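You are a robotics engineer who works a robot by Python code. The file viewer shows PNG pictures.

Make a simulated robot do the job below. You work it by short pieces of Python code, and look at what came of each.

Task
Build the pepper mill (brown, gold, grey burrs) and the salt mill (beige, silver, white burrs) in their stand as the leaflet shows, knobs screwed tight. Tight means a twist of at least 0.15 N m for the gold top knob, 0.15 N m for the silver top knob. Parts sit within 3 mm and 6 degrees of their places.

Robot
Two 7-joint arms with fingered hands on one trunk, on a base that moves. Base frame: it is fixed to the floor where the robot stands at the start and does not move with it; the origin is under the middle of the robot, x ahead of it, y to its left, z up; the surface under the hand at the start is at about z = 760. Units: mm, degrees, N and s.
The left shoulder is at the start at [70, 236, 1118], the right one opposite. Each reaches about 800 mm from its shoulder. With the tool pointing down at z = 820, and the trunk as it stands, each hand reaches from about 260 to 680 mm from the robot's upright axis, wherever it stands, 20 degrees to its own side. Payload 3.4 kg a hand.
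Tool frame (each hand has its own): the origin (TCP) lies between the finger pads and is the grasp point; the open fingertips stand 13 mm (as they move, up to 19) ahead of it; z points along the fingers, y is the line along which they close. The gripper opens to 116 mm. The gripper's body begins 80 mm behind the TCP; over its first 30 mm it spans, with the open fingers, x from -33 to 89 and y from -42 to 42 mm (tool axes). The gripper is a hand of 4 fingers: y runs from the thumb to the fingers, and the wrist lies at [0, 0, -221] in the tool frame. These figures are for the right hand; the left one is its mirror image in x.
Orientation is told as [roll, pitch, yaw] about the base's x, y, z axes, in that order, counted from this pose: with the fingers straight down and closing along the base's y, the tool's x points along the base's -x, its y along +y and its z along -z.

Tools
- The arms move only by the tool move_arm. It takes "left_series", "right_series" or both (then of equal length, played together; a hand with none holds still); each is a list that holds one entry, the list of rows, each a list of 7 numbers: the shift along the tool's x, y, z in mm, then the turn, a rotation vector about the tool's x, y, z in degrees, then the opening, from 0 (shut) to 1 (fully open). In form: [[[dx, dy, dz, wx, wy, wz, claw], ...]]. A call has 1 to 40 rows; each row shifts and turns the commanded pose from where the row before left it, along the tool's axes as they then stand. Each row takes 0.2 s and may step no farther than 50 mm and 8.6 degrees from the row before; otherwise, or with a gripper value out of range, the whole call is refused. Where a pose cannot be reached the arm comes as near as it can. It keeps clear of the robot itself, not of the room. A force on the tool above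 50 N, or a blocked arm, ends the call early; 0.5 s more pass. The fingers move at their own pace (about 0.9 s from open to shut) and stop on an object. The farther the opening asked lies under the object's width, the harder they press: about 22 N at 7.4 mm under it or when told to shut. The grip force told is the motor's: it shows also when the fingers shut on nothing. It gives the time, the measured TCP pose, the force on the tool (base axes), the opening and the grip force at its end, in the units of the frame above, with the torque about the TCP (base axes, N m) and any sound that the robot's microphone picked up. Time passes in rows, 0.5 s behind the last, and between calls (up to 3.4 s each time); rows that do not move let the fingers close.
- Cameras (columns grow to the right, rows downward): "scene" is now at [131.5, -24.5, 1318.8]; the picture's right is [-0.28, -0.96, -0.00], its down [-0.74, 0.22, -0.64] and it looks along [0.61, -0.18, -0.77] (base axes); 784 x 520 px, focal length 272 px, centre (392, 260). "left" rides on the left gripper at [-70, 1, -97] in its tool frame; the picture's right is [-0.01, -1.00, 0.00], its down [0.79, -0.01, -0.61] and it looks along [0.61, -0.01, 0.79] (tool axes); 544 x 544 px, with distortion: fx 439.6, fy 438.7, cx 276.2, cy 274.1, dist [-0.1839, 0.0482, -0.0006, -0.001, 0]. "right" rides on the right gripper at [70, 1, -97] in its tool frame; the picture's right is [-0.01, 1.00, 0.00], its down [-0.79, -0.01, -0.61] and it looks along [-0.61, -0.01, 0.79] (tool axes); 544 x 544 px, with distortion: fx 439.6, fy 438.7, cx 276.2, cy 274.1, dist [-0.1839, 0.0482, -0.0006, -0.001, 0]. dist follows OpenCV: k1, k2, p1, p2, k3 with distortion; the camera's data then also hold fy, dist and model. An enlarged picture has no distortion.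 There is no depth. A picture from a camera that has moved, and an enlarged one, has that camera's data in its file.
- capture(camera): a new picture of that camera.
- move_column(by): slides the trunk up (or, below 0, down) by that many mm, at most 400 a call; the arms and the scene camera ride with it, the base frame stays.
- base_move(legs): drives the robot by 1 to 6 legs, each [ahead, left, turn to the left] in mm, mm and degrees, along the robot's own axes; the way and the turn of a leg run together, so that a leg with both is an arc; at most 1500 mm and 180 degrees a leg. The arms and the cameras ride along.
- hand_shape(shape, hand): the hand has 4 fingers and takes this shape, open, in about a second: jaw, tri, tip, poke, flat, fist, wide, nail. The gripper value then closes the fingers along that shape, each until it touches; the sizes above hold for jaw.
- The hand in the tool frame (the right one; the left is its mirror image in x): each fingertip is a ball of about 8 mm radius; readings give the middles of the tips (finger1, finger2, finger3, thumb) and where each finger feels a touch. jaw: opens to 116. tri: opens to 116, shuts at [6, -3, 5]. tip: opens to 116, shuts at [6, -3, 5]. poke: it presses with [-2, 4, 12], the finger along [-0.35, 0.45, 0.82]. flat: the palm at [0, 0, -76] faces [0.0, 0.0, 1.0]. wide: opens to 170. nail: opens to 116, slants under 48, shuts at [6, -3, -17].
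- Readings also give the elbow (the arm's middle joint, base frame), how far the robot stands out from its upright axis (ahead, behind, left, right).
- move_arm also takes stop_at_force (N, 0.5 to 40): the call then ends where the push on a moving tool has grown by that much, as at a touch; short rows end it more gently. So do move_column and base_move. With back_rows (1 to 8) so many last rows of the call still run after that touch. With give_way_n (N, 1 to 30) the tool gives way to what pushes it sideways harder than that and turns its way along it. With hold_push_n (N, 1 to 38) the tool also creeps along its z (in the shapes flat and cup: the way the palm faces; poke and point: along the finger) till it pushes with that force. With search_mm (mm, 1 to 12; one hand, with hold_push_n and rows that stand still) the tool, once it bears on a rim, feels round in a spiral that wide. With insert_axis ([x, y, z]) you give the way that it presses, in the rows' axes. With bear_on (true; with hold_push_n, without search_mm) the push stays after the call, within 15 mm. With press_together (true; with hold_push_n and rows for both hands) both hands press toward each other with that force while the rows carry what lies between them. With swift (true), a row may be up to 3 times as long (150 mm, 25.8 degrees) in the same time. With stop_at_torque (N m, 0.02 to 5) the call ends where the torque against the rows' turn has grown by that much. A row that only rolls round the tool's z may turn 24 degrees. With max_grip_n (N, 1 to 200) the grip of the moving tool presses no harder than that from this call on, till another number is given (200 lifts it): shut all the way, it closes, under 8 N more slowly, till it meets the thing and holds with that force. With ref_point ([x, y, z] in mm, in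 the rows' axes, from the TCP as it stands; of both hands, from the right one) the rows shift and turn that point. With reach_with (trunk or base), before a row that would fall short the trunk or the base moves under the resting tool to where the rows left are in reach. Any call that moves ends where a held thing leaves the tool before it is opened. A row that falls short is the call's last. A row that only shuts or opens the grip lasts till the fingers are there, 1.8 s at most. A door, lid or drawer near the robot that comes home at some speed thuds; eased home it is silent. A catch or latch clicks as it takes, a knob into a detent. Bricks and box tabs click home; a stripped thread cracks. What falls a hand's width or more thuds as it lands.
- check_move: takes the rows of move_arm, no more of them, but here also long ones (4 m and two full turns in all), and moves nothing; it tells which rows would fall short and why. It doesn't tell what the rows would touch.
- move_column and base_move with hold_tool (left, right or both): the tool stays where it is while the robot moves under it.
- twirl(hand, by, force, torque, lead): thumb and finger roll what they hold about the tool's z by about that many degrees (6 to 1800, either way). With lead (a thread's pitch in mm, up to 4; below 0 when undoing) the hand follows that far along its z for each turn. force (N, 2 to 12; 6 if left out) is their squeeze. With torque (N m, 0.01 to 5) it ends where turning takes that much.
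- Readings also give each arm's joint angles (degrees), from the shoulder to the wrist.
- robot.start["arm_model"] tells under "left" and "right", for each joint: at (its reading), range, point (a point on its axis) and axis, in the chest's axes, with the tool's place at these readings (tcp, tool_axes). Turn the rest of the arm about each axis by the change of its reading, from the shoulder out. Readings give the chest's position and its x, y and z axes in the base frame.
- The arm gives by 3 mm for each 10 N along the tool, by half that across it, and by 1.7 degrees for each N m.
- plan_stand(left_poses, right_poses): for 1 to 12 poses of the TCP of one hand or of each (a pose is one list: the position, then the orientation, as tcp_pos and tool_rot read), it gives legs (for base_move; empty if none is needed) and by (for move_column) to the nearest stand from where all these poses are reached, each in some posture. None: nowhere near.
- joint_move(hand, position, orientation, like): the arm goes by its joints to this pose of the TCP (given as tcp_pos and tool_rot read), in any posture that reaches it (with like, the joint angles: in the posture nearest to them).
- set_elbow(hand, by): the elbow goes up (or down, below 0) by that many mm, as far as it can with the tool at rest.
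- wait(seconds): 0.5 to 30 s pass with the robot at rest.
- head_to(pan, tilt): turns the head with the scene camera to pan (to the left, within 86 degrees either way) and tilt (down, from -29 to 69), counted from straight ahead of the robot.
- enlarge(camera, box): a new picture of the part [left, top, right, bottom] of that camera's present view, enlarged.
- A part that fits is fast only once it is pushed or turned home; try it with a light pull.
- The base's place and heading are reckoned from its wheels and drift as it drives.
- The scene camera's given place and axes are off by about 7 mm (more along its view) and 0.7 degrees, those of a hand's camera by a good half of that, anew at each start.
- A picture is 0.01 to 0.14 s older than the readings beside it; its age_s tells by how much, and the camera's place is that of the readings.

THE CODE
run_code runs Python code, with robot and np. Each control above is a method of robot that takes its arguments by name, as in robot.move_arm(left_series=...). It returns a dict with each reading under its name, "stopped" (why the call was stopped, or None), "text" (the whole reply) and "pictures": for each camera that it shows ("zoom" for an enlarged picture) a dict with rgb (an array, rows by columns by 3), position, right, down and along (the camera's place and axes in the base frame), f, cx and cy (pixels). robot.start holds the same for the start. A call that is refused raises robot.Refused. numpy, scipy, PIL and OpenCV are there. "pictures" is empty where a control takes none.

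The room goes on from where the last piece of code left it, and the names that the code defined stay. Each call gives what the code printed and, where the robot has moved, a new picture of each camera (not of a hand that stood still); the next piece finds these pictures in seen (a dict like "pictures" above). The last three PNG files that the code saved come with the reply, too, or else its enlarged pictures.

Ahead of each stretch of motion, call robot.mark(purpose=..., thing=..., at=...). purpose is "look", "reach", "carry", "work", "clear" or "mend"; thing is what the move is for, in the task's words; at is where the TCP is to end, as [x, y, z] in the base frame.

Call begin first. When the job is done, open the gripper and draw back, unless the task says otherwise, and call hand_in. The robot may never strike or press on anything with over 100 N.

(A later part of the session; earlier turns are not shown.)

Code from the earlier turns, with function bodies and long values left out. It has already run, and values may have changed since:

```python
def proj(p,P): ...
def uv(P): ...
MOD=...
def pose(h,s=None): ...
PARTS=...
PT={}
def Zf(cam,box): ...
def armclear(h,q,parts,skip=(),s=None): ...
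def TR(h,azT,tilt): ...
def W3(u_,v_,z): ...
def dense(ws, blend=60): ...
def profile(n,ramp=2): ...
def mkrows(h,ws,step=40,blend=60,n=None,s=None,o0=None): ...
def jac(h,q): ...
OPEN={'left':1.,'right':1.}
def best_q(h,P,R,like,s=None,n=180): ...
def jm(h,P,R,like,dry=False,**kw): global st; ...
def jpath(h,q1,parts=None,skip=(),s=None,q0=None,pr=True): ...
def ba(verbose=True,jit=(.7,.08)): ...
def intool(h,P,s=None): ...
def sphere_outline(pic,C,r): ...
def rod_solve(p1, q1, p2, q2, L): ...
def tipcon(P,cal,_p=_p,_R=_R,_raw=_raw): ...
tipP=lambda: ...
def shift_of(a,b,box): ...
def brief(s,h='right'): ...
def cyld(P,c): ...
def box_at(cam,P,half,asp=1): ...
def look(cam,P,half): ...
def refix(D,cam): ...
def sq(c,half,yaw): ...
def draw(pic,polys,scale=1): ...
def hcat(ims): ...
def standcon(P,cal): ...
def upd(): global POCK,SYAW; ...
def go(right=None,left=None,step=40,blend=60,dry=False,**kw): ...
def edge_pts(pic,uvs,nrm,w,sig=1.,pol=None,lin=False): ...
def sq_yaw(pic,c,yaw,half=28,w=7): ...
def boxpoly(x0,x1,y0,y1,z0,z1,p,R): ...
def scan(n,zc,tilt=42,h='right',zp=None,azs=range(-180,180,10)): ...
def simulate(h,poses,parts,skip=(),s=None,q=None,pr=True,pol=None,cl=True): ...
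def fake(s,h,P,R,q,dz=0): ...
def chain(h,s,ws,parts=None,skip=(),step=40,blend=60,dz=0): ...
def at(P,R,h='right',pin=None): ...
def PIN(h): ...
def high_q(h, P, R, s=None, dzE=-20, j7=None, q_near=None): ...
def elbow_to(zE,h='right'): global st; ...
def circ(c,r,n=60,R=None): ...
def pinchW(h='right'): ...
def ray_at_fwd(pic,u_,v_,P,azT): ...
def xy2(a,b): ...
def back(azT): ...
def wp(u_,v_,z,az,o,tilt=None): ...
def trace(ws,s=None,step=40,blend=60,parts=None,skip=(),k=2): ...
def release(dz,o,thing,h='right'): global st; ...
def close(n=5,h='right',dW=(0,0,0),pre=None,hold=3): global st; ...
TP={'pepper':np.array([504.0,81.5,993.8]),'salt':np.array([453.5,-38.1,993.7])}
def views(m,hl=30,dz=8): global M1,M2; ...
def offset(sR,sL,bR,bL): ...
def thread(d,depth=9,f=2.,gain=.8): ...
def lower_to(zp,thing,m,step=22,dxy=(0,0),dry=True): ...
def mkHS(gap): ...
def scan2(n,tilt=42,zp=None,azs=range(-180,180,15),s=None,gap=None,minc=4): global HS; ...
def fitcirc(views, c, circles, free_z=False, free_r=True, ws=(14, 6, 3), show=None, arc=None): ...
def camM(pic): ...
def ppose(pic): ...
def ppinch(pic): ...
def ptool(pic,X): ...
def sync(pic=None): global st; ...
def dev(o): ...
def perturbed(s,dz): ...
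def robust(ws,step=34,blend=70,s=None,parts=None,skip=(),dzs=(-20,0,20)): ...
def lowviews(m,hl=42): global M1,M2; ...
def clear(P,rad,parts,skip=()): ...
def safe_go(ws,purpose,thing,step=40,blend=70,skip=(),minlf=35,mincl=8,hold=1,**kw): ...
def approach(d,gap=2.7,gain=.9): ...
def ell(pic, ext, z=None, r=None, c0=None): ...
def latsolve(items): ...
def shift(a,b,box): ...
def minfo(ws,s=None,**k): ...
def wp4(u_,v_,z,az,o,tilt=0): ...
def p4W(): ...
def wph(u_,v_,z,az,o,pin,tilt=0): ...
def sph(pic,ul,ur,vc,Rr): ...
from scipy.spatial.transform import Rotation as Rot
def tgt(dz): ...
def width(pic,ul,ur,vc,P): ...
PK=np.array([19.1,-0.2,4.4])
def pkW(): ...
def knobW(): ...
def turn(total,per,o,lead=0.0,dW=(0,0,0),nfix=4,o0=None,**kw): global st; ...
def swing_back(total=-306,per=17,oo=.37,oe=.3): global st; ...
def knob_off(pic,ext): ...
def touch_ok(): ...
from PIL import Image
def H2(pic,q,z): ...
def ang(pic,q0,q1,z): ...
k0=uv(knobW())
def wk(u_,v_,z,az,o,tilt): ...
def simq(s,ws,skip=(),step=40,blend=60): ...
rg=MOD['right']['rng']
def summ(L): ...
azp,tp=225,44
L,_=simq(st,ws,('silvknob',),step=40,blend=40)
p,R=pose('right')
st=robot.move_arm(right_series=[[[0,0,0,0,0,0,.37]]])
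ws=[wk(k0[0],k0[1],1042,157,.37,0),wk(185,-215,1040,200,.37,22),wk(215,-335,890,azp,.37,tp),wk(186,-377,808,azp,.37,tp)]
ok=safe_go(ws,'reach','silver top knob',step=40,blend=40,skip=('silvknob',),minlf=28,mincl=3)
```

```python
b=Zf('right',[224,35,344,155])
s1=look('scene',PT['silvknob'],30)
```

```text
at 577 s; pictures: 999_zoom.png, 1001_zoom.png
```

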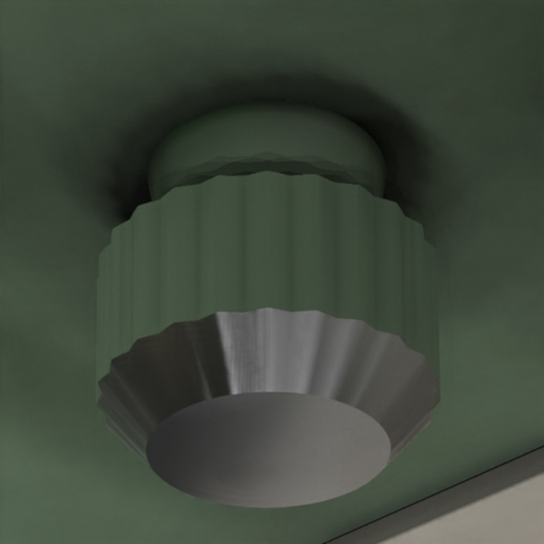

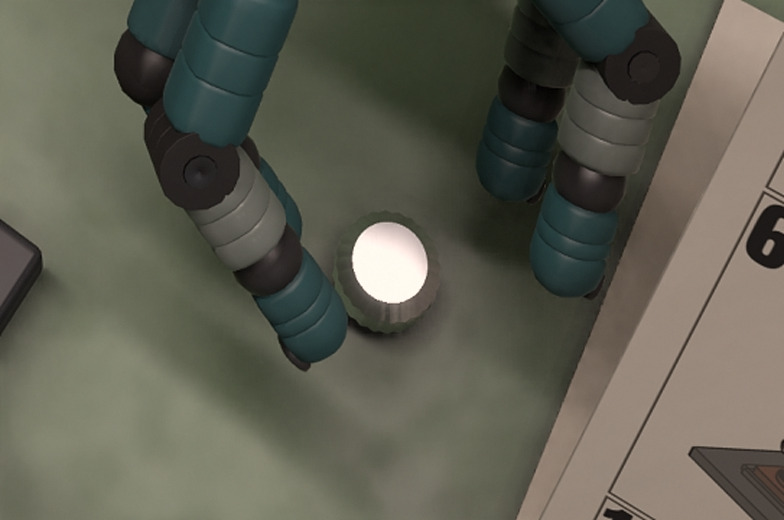

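```python
c1,_=ell(b,(146,391,392,508),r=9.0,c0=PT['silvknob'])
c2_,_=ell(b,(146,391,392,508),z=782.5,c0=PT['silvknob'])
c3,_=ell(s1,(352,428,222,303),z=782.5,c0=PT['silvknob'])
p,R=pose('right'); print('pinch',pkW(),uv(pkW()))
print('dir cam', b['along'], b['position'])
```

```text
centre [ 487.2 -198.9  780.8] uv [ 176.6 -384.5  780.8] r 9.0 res [ 0. -0. -0.  0.]
centre [ 490.3 -197.5  782.5] uv [ 179.  -382.1  782.5] r 8.75 res [ 0. -0. -0.  0.]
centre [ 488.2 -200.   782.5] uv [ 177.9 -385.2  782.5] r 9.08 res [ 0.2 -0.2 -0.2  0.2]
pinch [ 496.95 -195.32  807.12] [ 184.47 -377.78  807.12]
dir cam [-0.9  -0.4  -0.15] [ 599.12 -146.2   842.98]
at 577 s; pictures: none, as the robot has not moved
```

```python
SK=np.array([487.7,-199.1,771.8])
R=TR('right',azp,tp)
ws=[(at(SK+[1.5,.6,14],R,pin=PK),R,.33),(at(SK,R,pin=PK),R,.3)]
ok=safe_go(ws,'reach','silver top knob',step=14,blend=12,skip=('silvknob',),minlf=25,mincl=3,stop_at_force=6)
print(pkW())
b=Zf('right',[190,100,380,290])
s1=look('scene',PT['silvknob'],30)
```

```text
right 5 rows; min clear 34 leaflet row 4 leaflet 34 maxerr 0.2 end q [  64.   41. -105.  101.  -76.   82.  -29.] elbow [ 384. -531. 1091.] min mg 30
right tcp [ 477.9 -204.1  788.6] err [-0.18 -0.35  0.37] [-0.02 -0.12 -0.13] gap 34.7 grip 0.0 F [-0.8, 0.8, 0.5] 
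   q [65.4, 40.4, -106.0, 101.6, -75.0, 81.4, -28.6] elbow [634.9, -410.9, 1093.2] tips [[19.3, 25.3, 4.9], [-19.6, 24.3, 5.5], [-19.4, -25.4, 5.0], [18.0, -24.4, 3.9]]
stopped None ["right joints allow a turn about the tool's z of: [210.0, -140.0]"] chest [208.1, -195.3, 1194.3]
[ 487.57 -199.48  772.19]
at 579 s; pictures: scene, right, 1004_zoom.png, 1006_zoom.png
```

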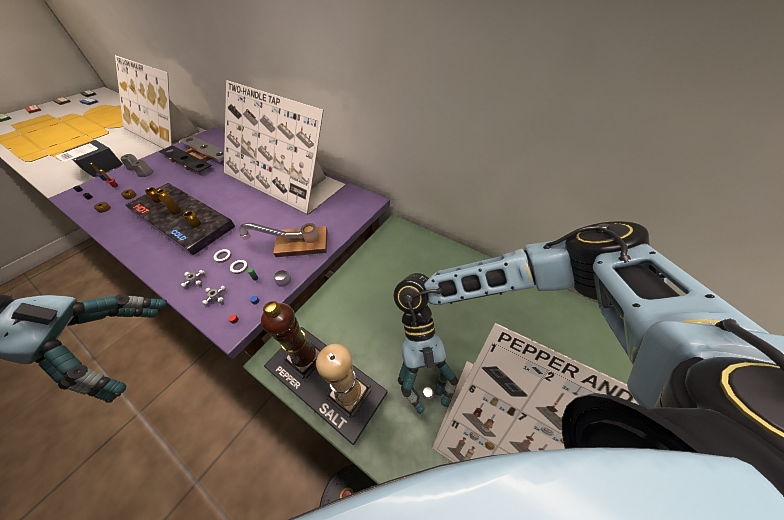

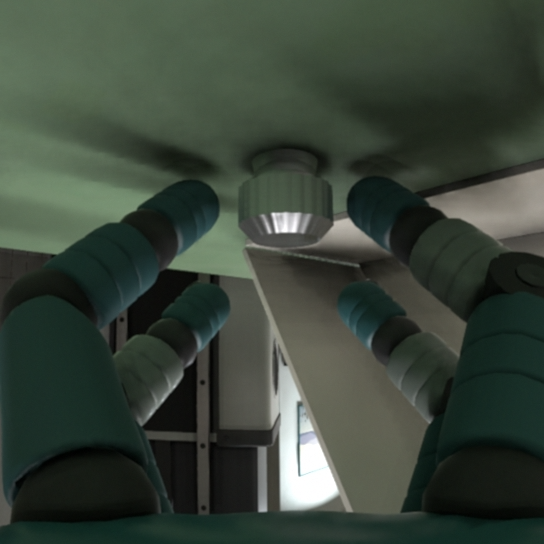

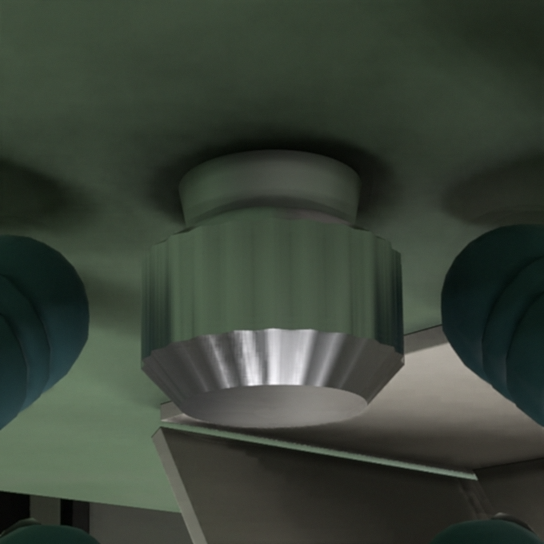

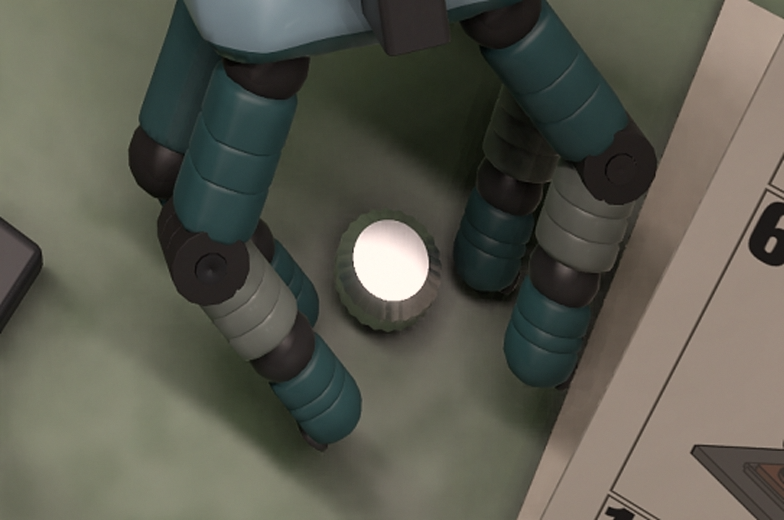

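```python
p,R=pose('right')
robot.mark(purpose='reach',thing='silver top knob',at=list(map(float,p)))
close(6,dW=R@[0,.5,0],pre=0,hold=4)
b=Zf('right',[190,100,380,290])
```

```text
581.1 [478.3, -204.5, 788.6] [0.1, -43.8, -155.5] gap 15.3 grip 6.6 touch [[18.0, 13.4, 4.8], None, None, [17.9, -11.1, 3.8]] F [0.5, -0.2, -0.3] [-0.31, -0.16, 0.14] T [-0.01, 0.03, -0.01] stopped None []
[[18.5, 18.5, 4.4], [-18.9, 6.1, 3.6], [-18.7, -6.3, 3.6], [18.3, -18.3, 4.8]]
at 581 s; pictures: scene, right, 1009_zoom.png
```

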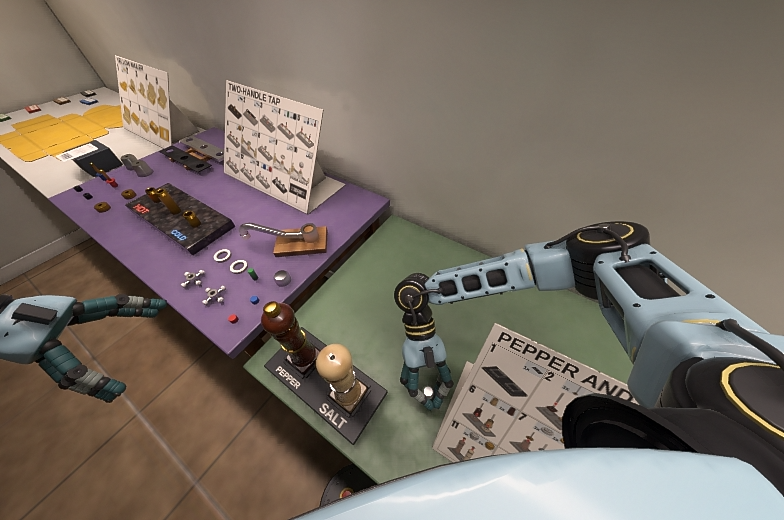

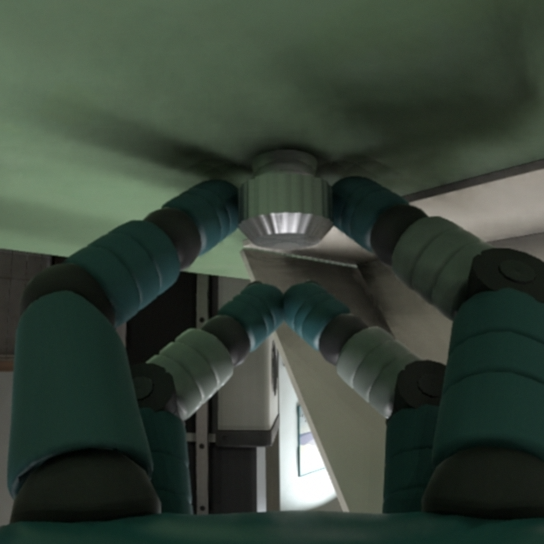

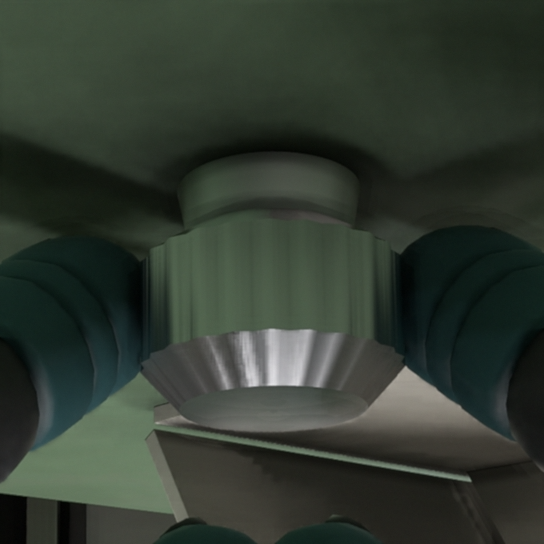

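```python
p,R=pose('right')
ct,_=ell(b,(178,368,386,432),r=9.0,c0=SK+[0,0,9])
cf,rf=ell(b,(177,360,152,None),z=ct[2]-22.8,c0=SK)
KT=R.T@(ct-p);KF=R.T@(np.r_[ct[:2],ct[2]-22.8]-p);print(KT,KF,pkW())
print(TP, 'PT' , {k:np.round(v,1) for k,v in PT.items() if 'knob' in k})
HS=mkHS(24)
for aze in (195,210,225):
    ws=[wk(180,-383,800,azp,0,tp),wk(205,-345,880,azp,0,tp),wk(190,-275,1040,(azp+aze)/2,0,tp),wk(90,-246,1021,aze,0,tp)]
    L,sc=simq(st,ws,('silvknob',),blend=50);print(aze,summ(L),L[-1][0].round(),[round(l[1][0]) for l in L])
```

```text
centre [ 488.4 -200.1  781. ] uv [ 178.1 -385.2  781. ] r 9.0 res [-0.4  0.4  1.7 -2. ]
centre [ 486.1 -201.   758.2] uv [ 176.3 -386.8  758.2] r 9.07 res [ 0.  0. -0.]
[13.17  0.17 -2.16] [28.95  0.15 14.3 ] [ 487.99 -199.87  772.2 ]
{'pepper': array([505.3,  79.8, 993.3]), 'salt': array([454.2, -39.3, 993.3])} PT {'goldknob': array([617.9,  48.7, 780.4]), 'silvknob': array([ 488.4, -199.7,  780.3])}
195 23salt@12 lf30 mg18 e0.1 [ 89.  31. -89. 109. -48.  76.  16.] [36, 30, 36, 46, 57, 52, 58, 63, 58, 44, 29, 23, 23]
210 22salt@11 lf30 mg14 e0.1 [ 90.  24. -89. 100. -46.  86.   5.] [36, 30, 36, 46, 58, 51, 58, 62, 57, 43, 27, 22, 23]
225 22salt@11 lf30 mg11 e0.1 [ 91.  16. -91.  93. -45.  96.  -7.] [36, 30, 36, 45, 58, 51, 58, 61, 55, 42, 26, 22, 23]
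at 581 s; pictures: none, as the robot has not moved
```

```python
aze=205
ws=[wk(180,-383,800,azp,0,tp),wk(205,-345,880,azp,0,tp),wk(190,-275,1040,(azp+aze)/2,0,tp),wk(90,-246,1019,aze,0,tp)]
ok=safe_go(ws,'carry','silver top knob',step=32,blend=50,skip=('silvknob',),minlf=25,mincl=8,hold=2)
brief(st);print(pkW())
b=Zf('right',[170,40,400,270])
a=look('left',TP['salt']+np.array([0,0,8]),36)
```

```text
right 16 rows; min clear 21 saltshaft row 14 leaflet 31 maxerr 0.1 end q [ 90.  26. -90. 103. -47.  82.   8.] elbow [ 376. -448. 1194.] min mg 15
right tcp [ 444.4  -39.2 1034.7] err [ 0.97  0.82 -0.73] [-0.24  0.28 -0.09] gap 14.2 grip 5.6 F [-0.2, -0.2, -0.2] 
   q [88.9, 26.1, -88.7, 103.1, -47.2, 83.1, 8.8] elbow [650.6, -326.3, 1188.0] tips [[18.5, 17.8, 4.4], [-18.9, 6.1, 3.6], [-18.7, -6.3, 3.6], [18.0, -16.9, 4.8]]
stopped None ["right joints allow a turn about the tool's z of: [210.0, -190.0]"] chest [206.4, -194.6, 1192.2]
584.8 [444.4, -39.2, 1034.7] [0.3, -44.3, -175.6] gap 14.2 grip 5.6 touch [[17.5, 12.3, 3.9], None, None, [18.4, -11.9, 3.7]] F [-0.2, -0.2, -0.2] [-0.36, 0.52, -0.26] T [0.01, 0.04, 0.0] stopped None []
[ 454.95  -38.21 1018.21]
at 585 s; pictures: scene, right, 1013_zoom.png, 1015_zoom.png
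```

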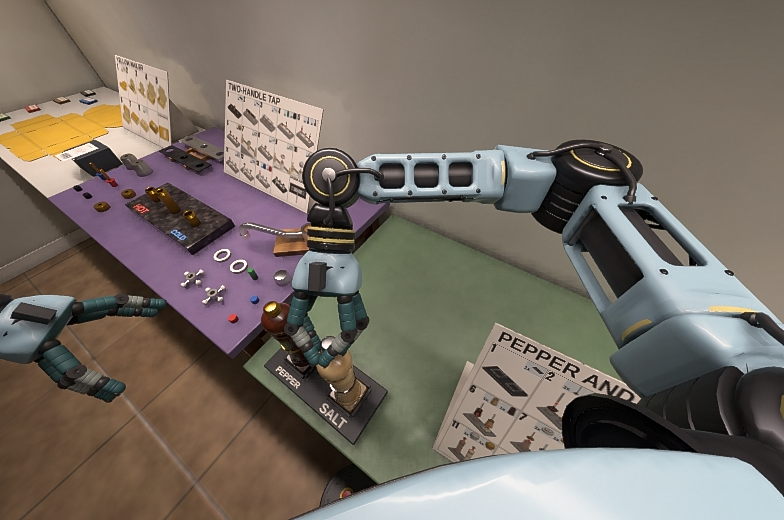

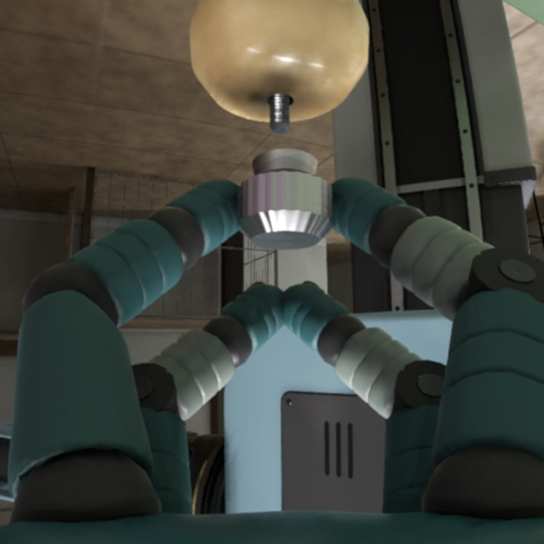

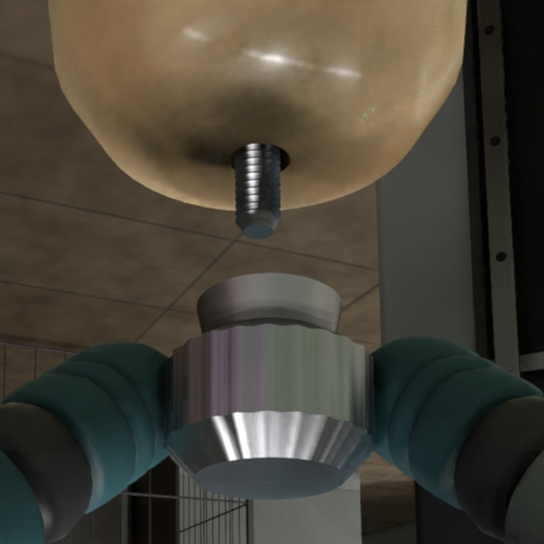

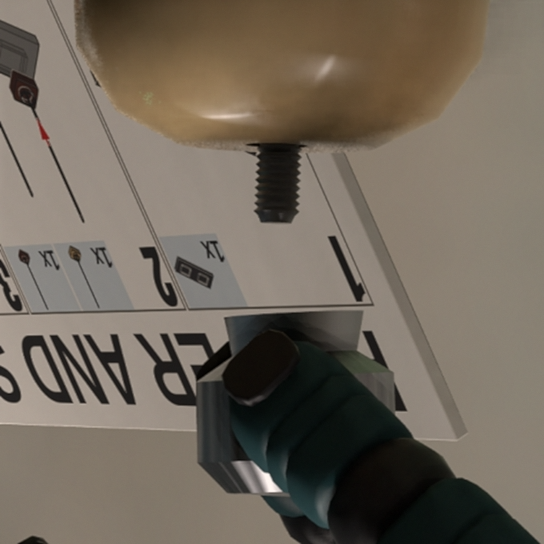

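```python
a=look('left',TP['salt']+np.array([0,0,11]),24)
def big(pic,name,g=.6):
    im=(np.clip((pic['rgb']/255.)**g*1.05,0,1)*255).astype('uint8');Image.fromarray(im).resize((1088,1088),Image.BICUBIC).save(name)
big(a,'a.png')
b=Zf('right',[205,85,365,245]);big(b,'b.png',.8)
for pic in (a,b):
    print([np.round(np.array(proj(pic,TP['salt']+np.array([0,0,dz])))*2,1) for dz in (-10,0,12,30)])
```

```text
[array([571.1,  38.8]), array([560.7, 271.2]), array([548.1, 553.4]), array([529. , 983.5])]
[array([512.4,  86.9]), array([515.7, 305. ]), array([519.7, 573.6]), array([526. , 991.1])]
at 585 s; pictures: a.png, b.png
```

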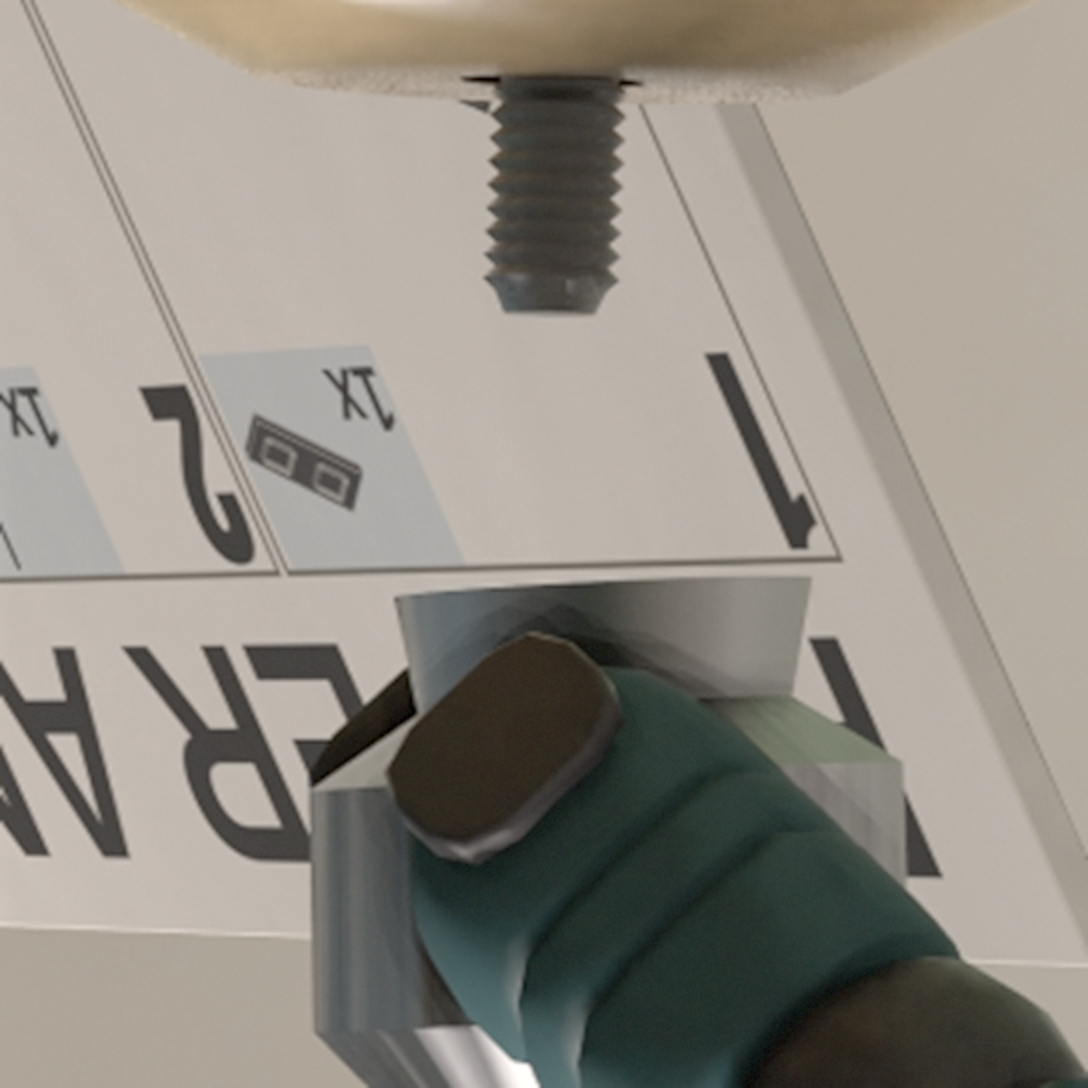

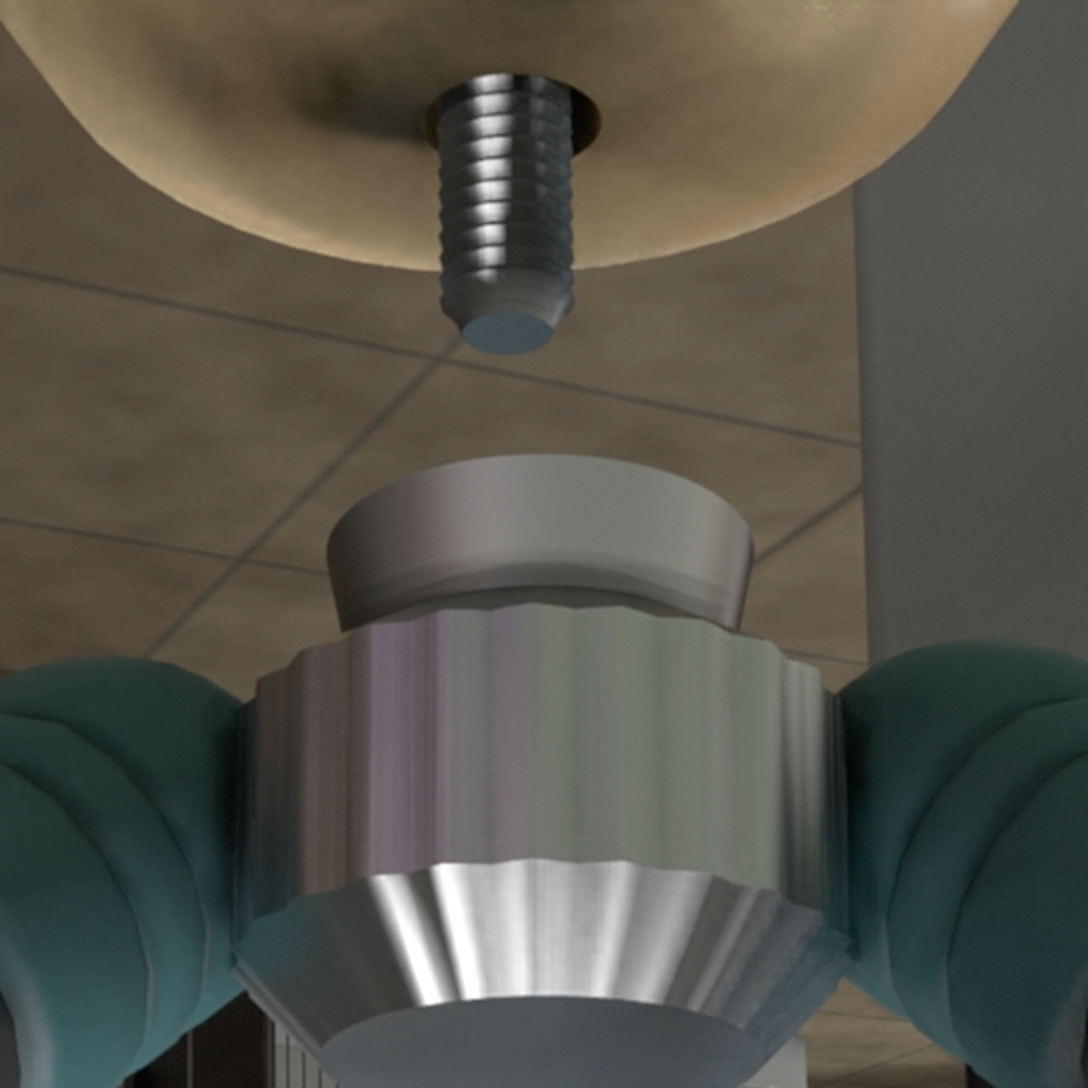

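```python
h2=lambda q:(q[0]/2-.25,q[1]/2-.25)
p,R=pose('right');Pk=pkW()
m=latsolve([(a,h2((549,313)),TP['salt'],h2((611,900)),Pk),(b,h2((508,333)),TP['salt'],h2((542,820)),Pk)])
rt=np.array(a['right']);rt[2]=0;rt/=np.linalg.norm(rt);print('move',m,'left right',rt)
ax=np.array([0,0,1.])+.07*rt;ax/=np.linalg.norm(ax)   # knob axis now
Rc_=Rot.align_vectors([[0,0,1.]],[ax])[0].as_matrix()
R2=Rc_@R;P2=Pk+np.r_[m,-8.6]
print(np.degrees(Rot.from_matrix(R.T@R2).as_rotvec()),P2)
ws=[(at(Pk+np.r_[m*.75,-4],Rot.from_rotvec(Rot.from_matrix(Rc_).as_rotvec()*.75).as_matrix()@R,pin=PK),Rot.from_rotvec(Rot.from_matrix(Rc_).as_rotvec()*.75).as_matrix()@R,0),(at(P2,R2,pin=PK),R2,0)]
robot.mark(purpose='carry',thing='silver top knob',at=list(map(float,ws[-1][0])))
go(right=ws,step=4,blend=2,hold=1);print(pkW())
a=look('left',TP['salt']+np.array([0,0,6]),24);big(a,'a.png')
b=Zf('right',[205,85,365,245]);big(b,'b.png',.8)
```

```text
n [0.98 0.19] e -3.74
n [ 0.09 -1.  ] e -1.11
move [-3.96  0.75] left right [0.95 0.31 0.  ]
[ 0.69  3.89 -0.65] [ 450.99  -37.46 1009.61]
right tcp [ 438.6  -38.8 1024.9] err [-0.77  0.   -0.44] [ 0.33  0.13 -0.03] gap 13.7 grip 6.4 F [-0.2, 0.1, 0.6] 
   q [89.8, 26.2, -89.5, 106.2, -50.8, 80.4, 10.4] elbow [655.7, -325.8, 1191.9] tips [[18.6, 18.8, 3.6], [-18.9, 6.1, 3.6], [-18.7, -6.3, 3.6], [18.0, -16.9, 4.8]]
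stopped None ["right joints allow a turn about the tool's z of: [210.0, -190.0]"] chest [206.4, -194.6, 1192.2]
[ 450.19  -37.38 1009.15]
at 587 s; pictures: scene, right, a.png, b.png
```

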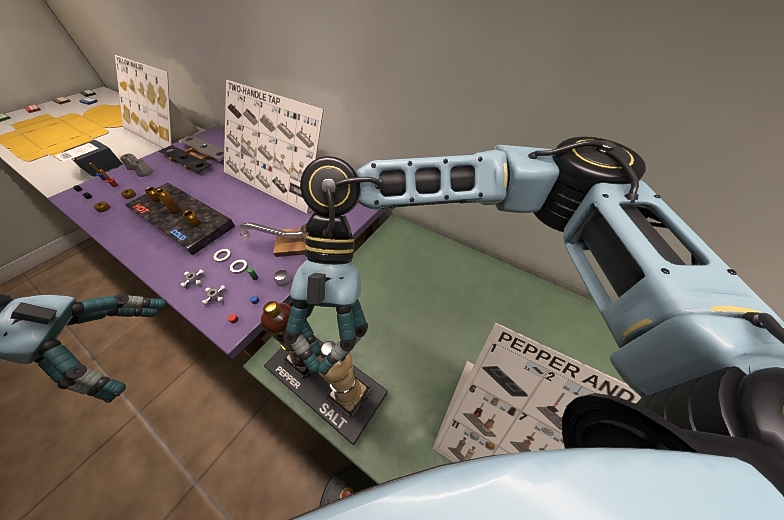

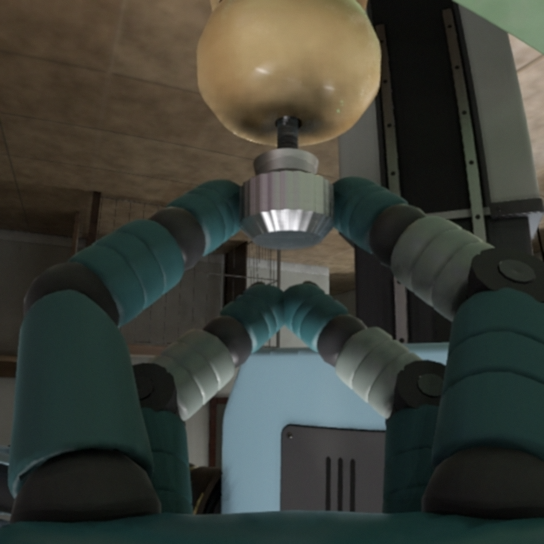

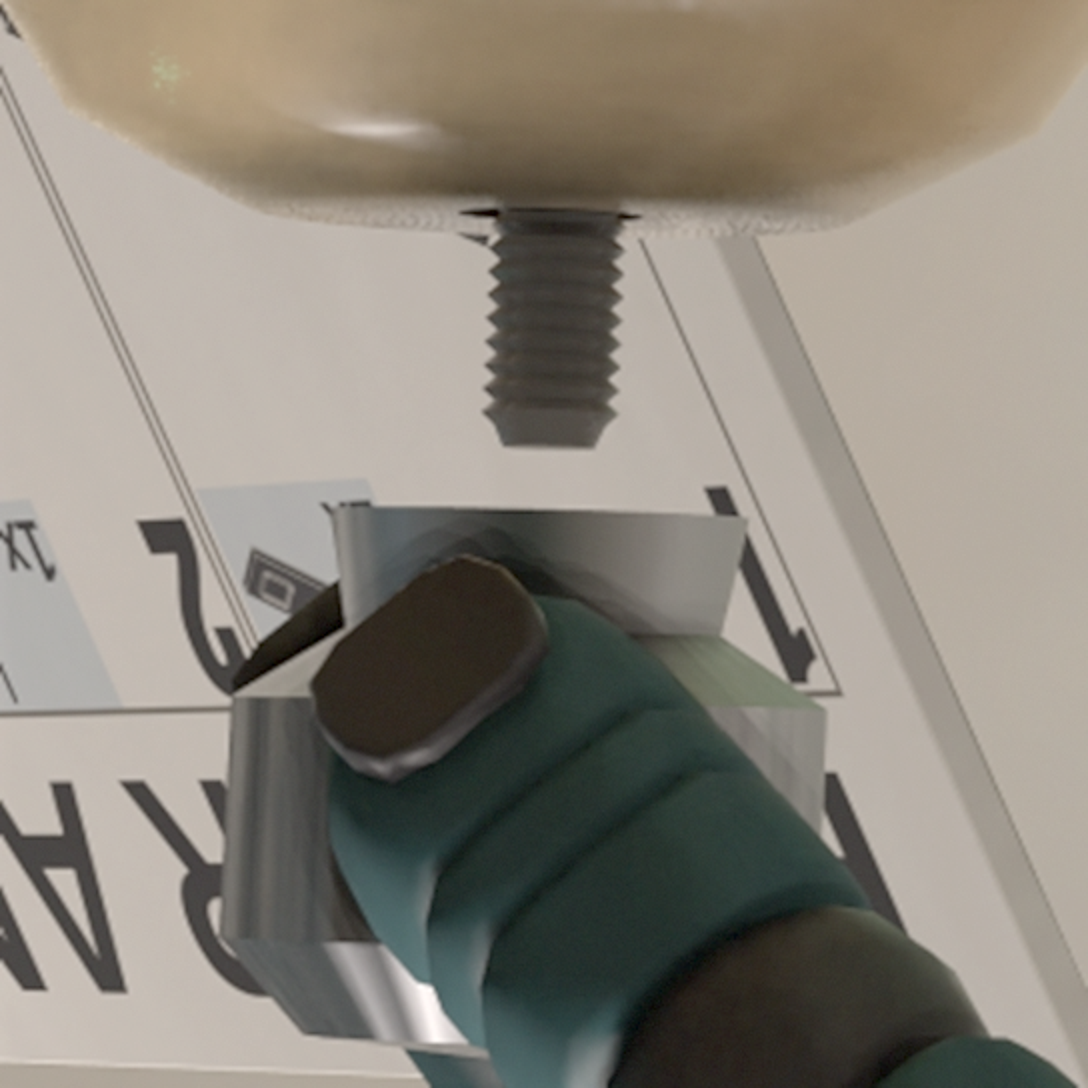

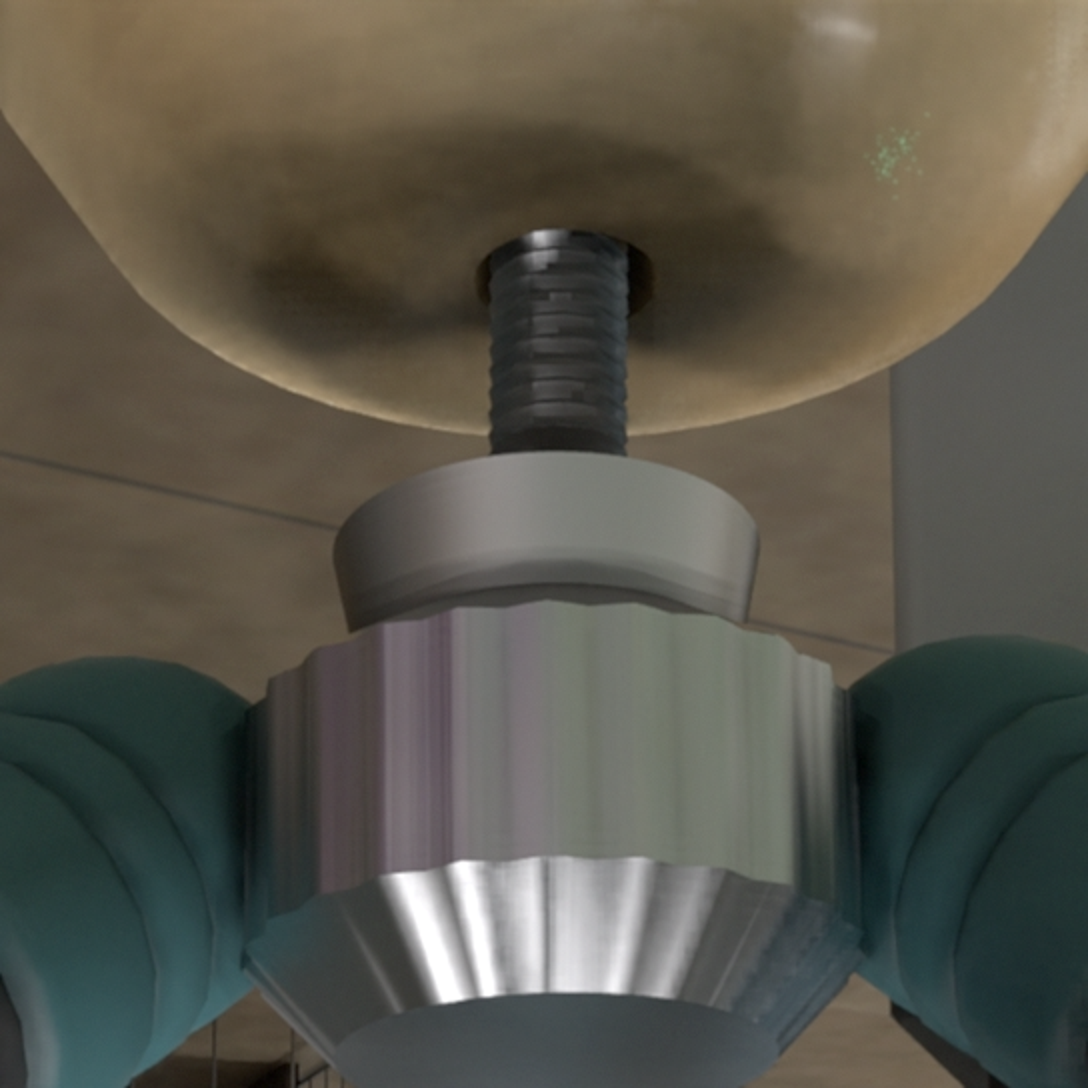

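```python
p,R=pose('right');Pk=pkW()
m=latsolve([(a,h2((548,446)),TP['salt'],h2((540,511)),TP['salt']+np.array([0,0,2.8])),(b,h2((558,440)),TP['salt'],h2((547,552)),TP['salt']+np.array([0,0,2.8]))])
print(m)
steps=[np.r_[m,-1.0]]+[np.array([0,0,-1.45])]*6
rows=[[*map(float,R.T@s),0,0,0,0.] for s in steps]
robot.mark(purpose='carry',thing='silver top knob',at=list(map(float,p+sum(steps))))
st=robot.move_arm(right_series=[rows],stop_at_force=3);brief(st);print(pkW(),st['right_fingertips'])
a=look('left',TP['salt']+np.array([0,0,0]),24);big(a,'a.png')
b=Zf('right',[205,85,365,245])
```

```text
n [0.98 0.19] e 0.22
n [ 0.11 -0.99] e 0.45
[ 0.3  -0.42]
589.3 [440.1, -38.8, 1015.8] [-1.4, -40.5, -174.5] gap 13.7 grip 6.4 touch [[18.8, 12.9, 5.2], None, None, [17.6, -10.9, 3.9]] F [0.2, -0.3, 0.3] None T [-0.01, -0.02, 0.0] stopped None []
[ 451.69  -37.38 1000.05] [[18.6, 18.8, 3.6], [-18.9, 6.1, 3.6], [-18.7, -6.3, 3.6], [18.0, -16.9, 4.8]]
at 589 s; pictures: scene, right, a.png
```

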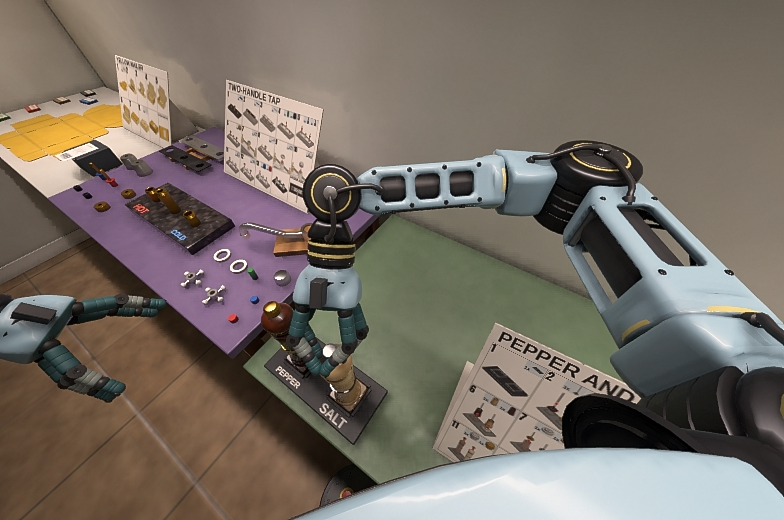

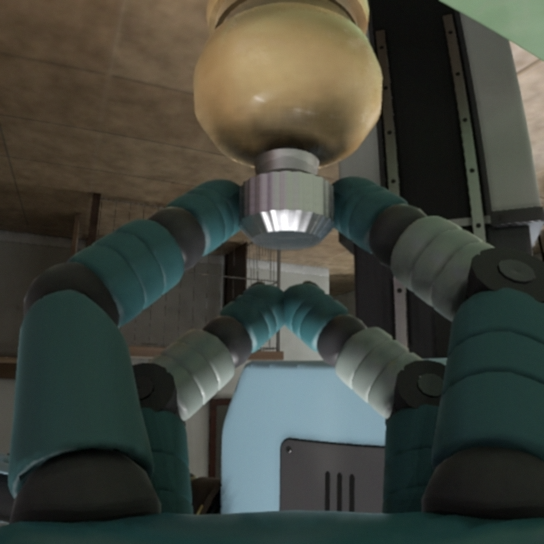

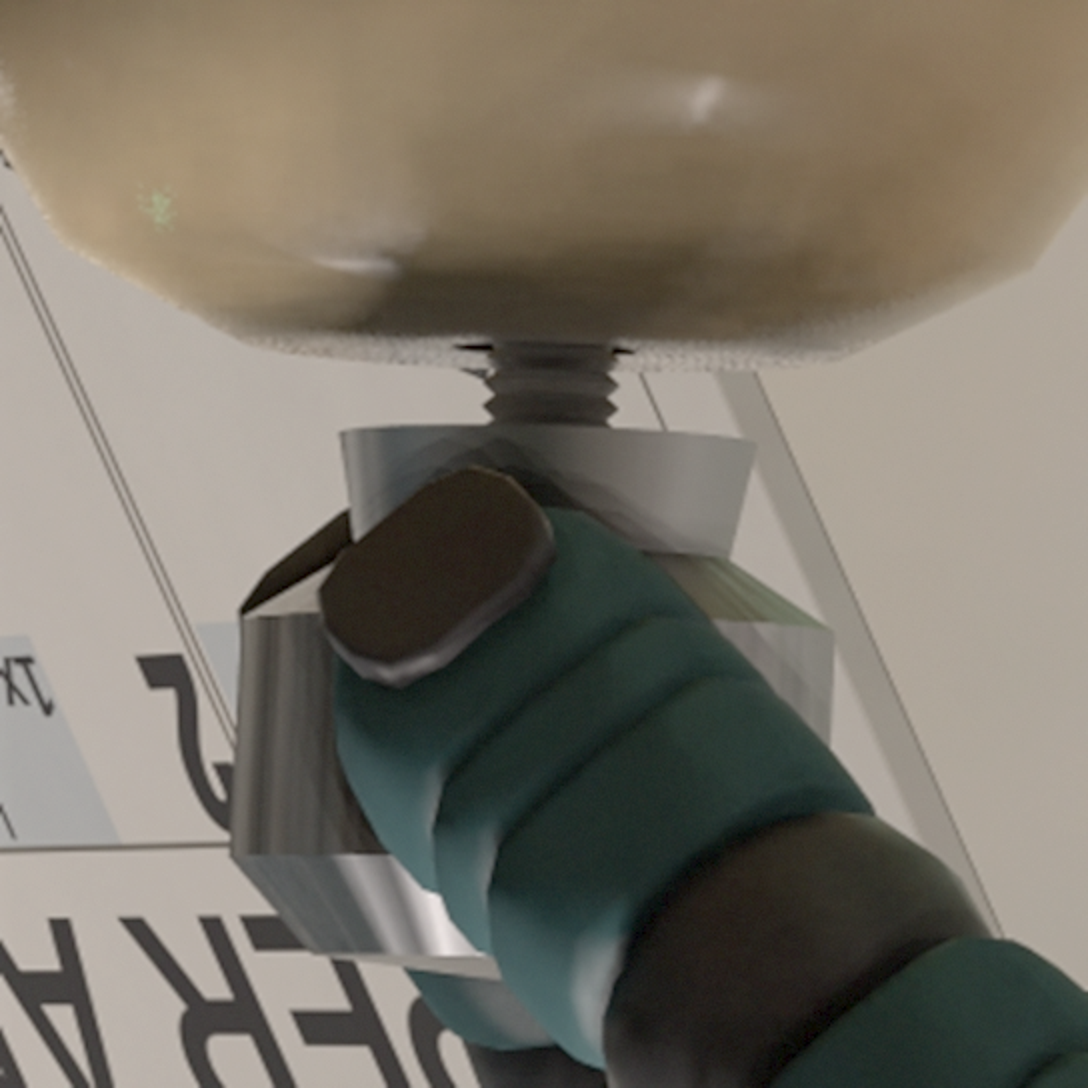

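```python
print(MOD['right']['rng'])
PARTS.pop('silvknob',None);PARTS.pop('saltshaft',None);PARTS['saltbody']=(89.5,-246,28,222)
KS=pkW();ks=uv(KS);print(KS,ks)
p,R=pose('right')
def rotW(deg,R,P=KS,dz=0,o=0):
    R2=Rot.from_euler('z',deg,degrees=True).as_matrix()@R;return (at(P+[0,0,dz],R2,pin=PK),R2,o)
HS=mkHS(24)
L,s_a=simq(st,[rotW(-10,R),rotW(-20,R),rotW(-30,R)],('saltbody',),step=10,blend=2);print('start turn',summ(L),L[-1][0].round())
HS=mkHS(44)
ws=[wk(ks[0],ks[1],KS[2],az,.37,t) for az,t in ((190,28),(215,14),(245,4),(275,0),(305,0),(335,0),(365,0),(385,0))]
L,s_b=simq(s_a,ws,(),step=20,blend=2)
for l in L[::3]: print(l[0].round(),round(l[1][0]),l[1][1],round(l[1][2]),round(l[2],1))
ws=[wk(ks[0],ks[1],KS[2],az,0,0) for az in range(370,50,-20)]
HS=mkHS(44)
L,s_c=simq(s_b,ws,('saltbody',),step=20,blend=2)
for l in L[::3]: print(l[0].round(),round(l[1][0]),l[1][1],round(l[1][2]),round(l[2],1))
```

```text
[[ -66.  170.]
 [ -23.  147.]
 [-147.  147.]
 [   2.  144.]
 [-164.  164.]
 [-115.  115.]
 [-172.  172.]]
[ 451.69  -37.38 1000.05] [  87.23 -245.35 1000.05]
start turn 60pepb@0 lf109 mg22 e0.1 [ 92.  39. -93. 122. -60.  59.  37.]
[ 92.  39. -93. 122. -60.  60.  37.] 8 saltbody 115 0.0
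[ 95.  34. -93. 119. -60.  65.  35.] 9 saltbody 121 0.2
[ 97.  28. -94. 116. -61.  71.  32.] 9 saltbody 128 0.1
[ 99.  24. -94. 115. -63.  75.  26.] 9 saltbody 131 0.1
[101.  20. -94. 115. -65.  79.  21.] 9 saltbody 135 0.1
[102.  18. -94. 116. -68.  81.  15.] 9 saltbody 137 0.1
[103.  17. -94. 117. -70.  82.   8.] 9 saltbody 139 0.1
[103.  16. -94. 119. -73.  83.   0.] 9 saltbody 140 0.1
[104.  16. -93. 121. -75.  84.  -8.] 9 saltbody 140 0.1
[103.  17. -93. 122. -77.  84. -18.] 9 saltbody 139 0.1
[103.  18. -93. 124. -79.  84. -28.] 9 saltbody 138 0.1
[102.  19. -92. 124. -80.  85. -39.] 9 saltbody 137 0.0
[101.  19. -92. 124. -80.  85. -50.] 9 saltbody 136 0.0
[101.  20. -92. 124. -80.  86. -61.] 9 saltbody 135 0.0
[100.  20. -91. 123. -81.  87. -73.] 9 saltbody 134 0.0
[ 99.  20. -91. 123. -81.  87. -84.] 9 saltbody 133 0.0
[ 99.  20. -90. 122. -82.  88. -95.] 9 saltbody 132 0.0
[  98.   20.  -90.  121.  -82.   88. -107.] 9 saltbody 132 0.0
[  98.   19.  -90.  120.  -82.   89. -118.] 9 saltbody 131 0.0
[  97.   19.  -89.  120.  -83.   89. -129.] 9 saltbody 130 0.0
[  97.   18.  -89.  119.  -83.   89. -140.] 9 saltbody 129 0.0
[  97.   18.  -89.  118.  -83.   90. -146.] 9 saltbody 128 0.0
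[  97.   18.  -89.  118.  -83.   90. -145.] 54 pepbody 128 0.0
[  97.   19.  -89.  119.  -83.   89. -135.] 58 pepbody 129 0.0
[  98.   19.  -90.  120.  -82.   89. -124.] 64 pepbody 130 0.0
[  98.   20.  -90.  121.  -82.   88. -113.] 63 pepbody 131 0.0
[  99.   20.  -90.  122.  -82.   88. -102.] 65 pepbody 132 0.0
[ 99.  20. -91. 122. -81.  87. -90.] 68 pepbody 133 0.0
[100.  20. -91. 123. -81.  87. -79.] 72 pepbody 133 0.0
[100.  20. -91. 124. -81.  86. -67.] 77 pepbody 134 0.0
[101.  20. -92. 124. -80.  86. -56.] 81 pepbody 135 0.0
[102.  19. -92. 124. -80.  85. -45.] 87 pepbody 136 0.0
[102.  18. -92. 124. -79.  85. -33.] 92 pepbody 138 0.0
[103.  18. -93. 124. -79.  84. -22.] 97 pepbody 139 0.0
[104.  17. -93. 124. -79.  83. -11.] 92 pepbody 140 0.0
[105.  16. -94. 124. -78.  83.   0.] 87 pepbody 142 0.0
[105.  15. -94. 123. -78.  82.  11.] 81 pepbody 143 0.0
[106.  14. -95. 122. -77.  81.  22.] 77 pepbody 144 0.0
[107.  14. -95. 122. -77.  80.  33.] 72 pepbody 146 0.0
[108.  13. -96. 121. -76.  80.  43.] 68 pepbody 147 0.0
[108.  12. -96. 120. -75.  79.  53.] 65 pepbody 148 0.0
[109.  12. -97. 119. -75.  78.  64.] 64 pepbody 149 0.0
[110.  11. -98. 118. -74.  78.  74.] 64 pepbody 150 0.0
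[111.  11. -99. 117. -73.  77.  84.] 58 pepbody 150 0.0
[112.  11. -99. 117. -73.  76.  94.] 53 pepbody 151 0.0
[ 113.   11. -100.  116.  -72.   75.  103.] 50 pepbody 152 0.0
[ 114.   11. -101.  116.  -71.   74.  113.] 48 pepbody 152 0.0
[ 115.   11. -102.  115.  -70.   74.  123.] 49 pepbody 153 0.0
[ 116.   11. -103.  115.  -70.   73.  133.] 52 pepbody 154 0.0
[ 117.   11. -104.  115.  -69.   72.  143.] 57 pepbody 154 0.0
[ 118.   11. -105.  115.  -68.   71.  153.] 59 pepbody 155 0.0
[ 120.   11. -107.  115.  -66.   69.  162.] 53 pepbody 155 0.0
at 589 s; pictures: none, as the robot has not moved
```

```python
p,R=pose('right')
axT=R.T@np.array([0,0,-1.])
n=6;rows=[[*map(float,axT*0.7/n),*map(float,axT*30/n),0.] for i in range(n)]
robot.mark(purpose='work',thing='silver top knob',at=list(map(float,rotW(-30,R,dz=-.7)[0])))
st=robot.move_arm(right_series=[rows],ref_point=[18.6,0.6,4.3],stop_at_force=4);brief(st);print(pkW(),st['right_fingertips'],st['right_joint angles'])
a=look('left',TP['salt']+np.array([0,0,0]),24);big(a,'a.png')
```

```text
591.0 [440.4, -33.3, 1015.2] [-1.3, -40.3, 155.4] gap 13.8 grip 6.3 touch [[19.4, 12.7, 4.6], None, None, [18.4, -10.8, 4.1]] F [0.5, 0.2, 1.3] None T [-0.03, -0.01, 0.04] stopped None []
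[451.19 -37.91 999.49] [[18.6, 18.8, 3.6], [-18.9, 6.1, 3.6], [-18.7, -6.3, 3.6], [18.0, -16.9, 4.8]] [91.3, 39.1, -92.9, 122.4, -60.3, 59.0, 38.0]
at 591 s; pictures: scene, right, a.png
```

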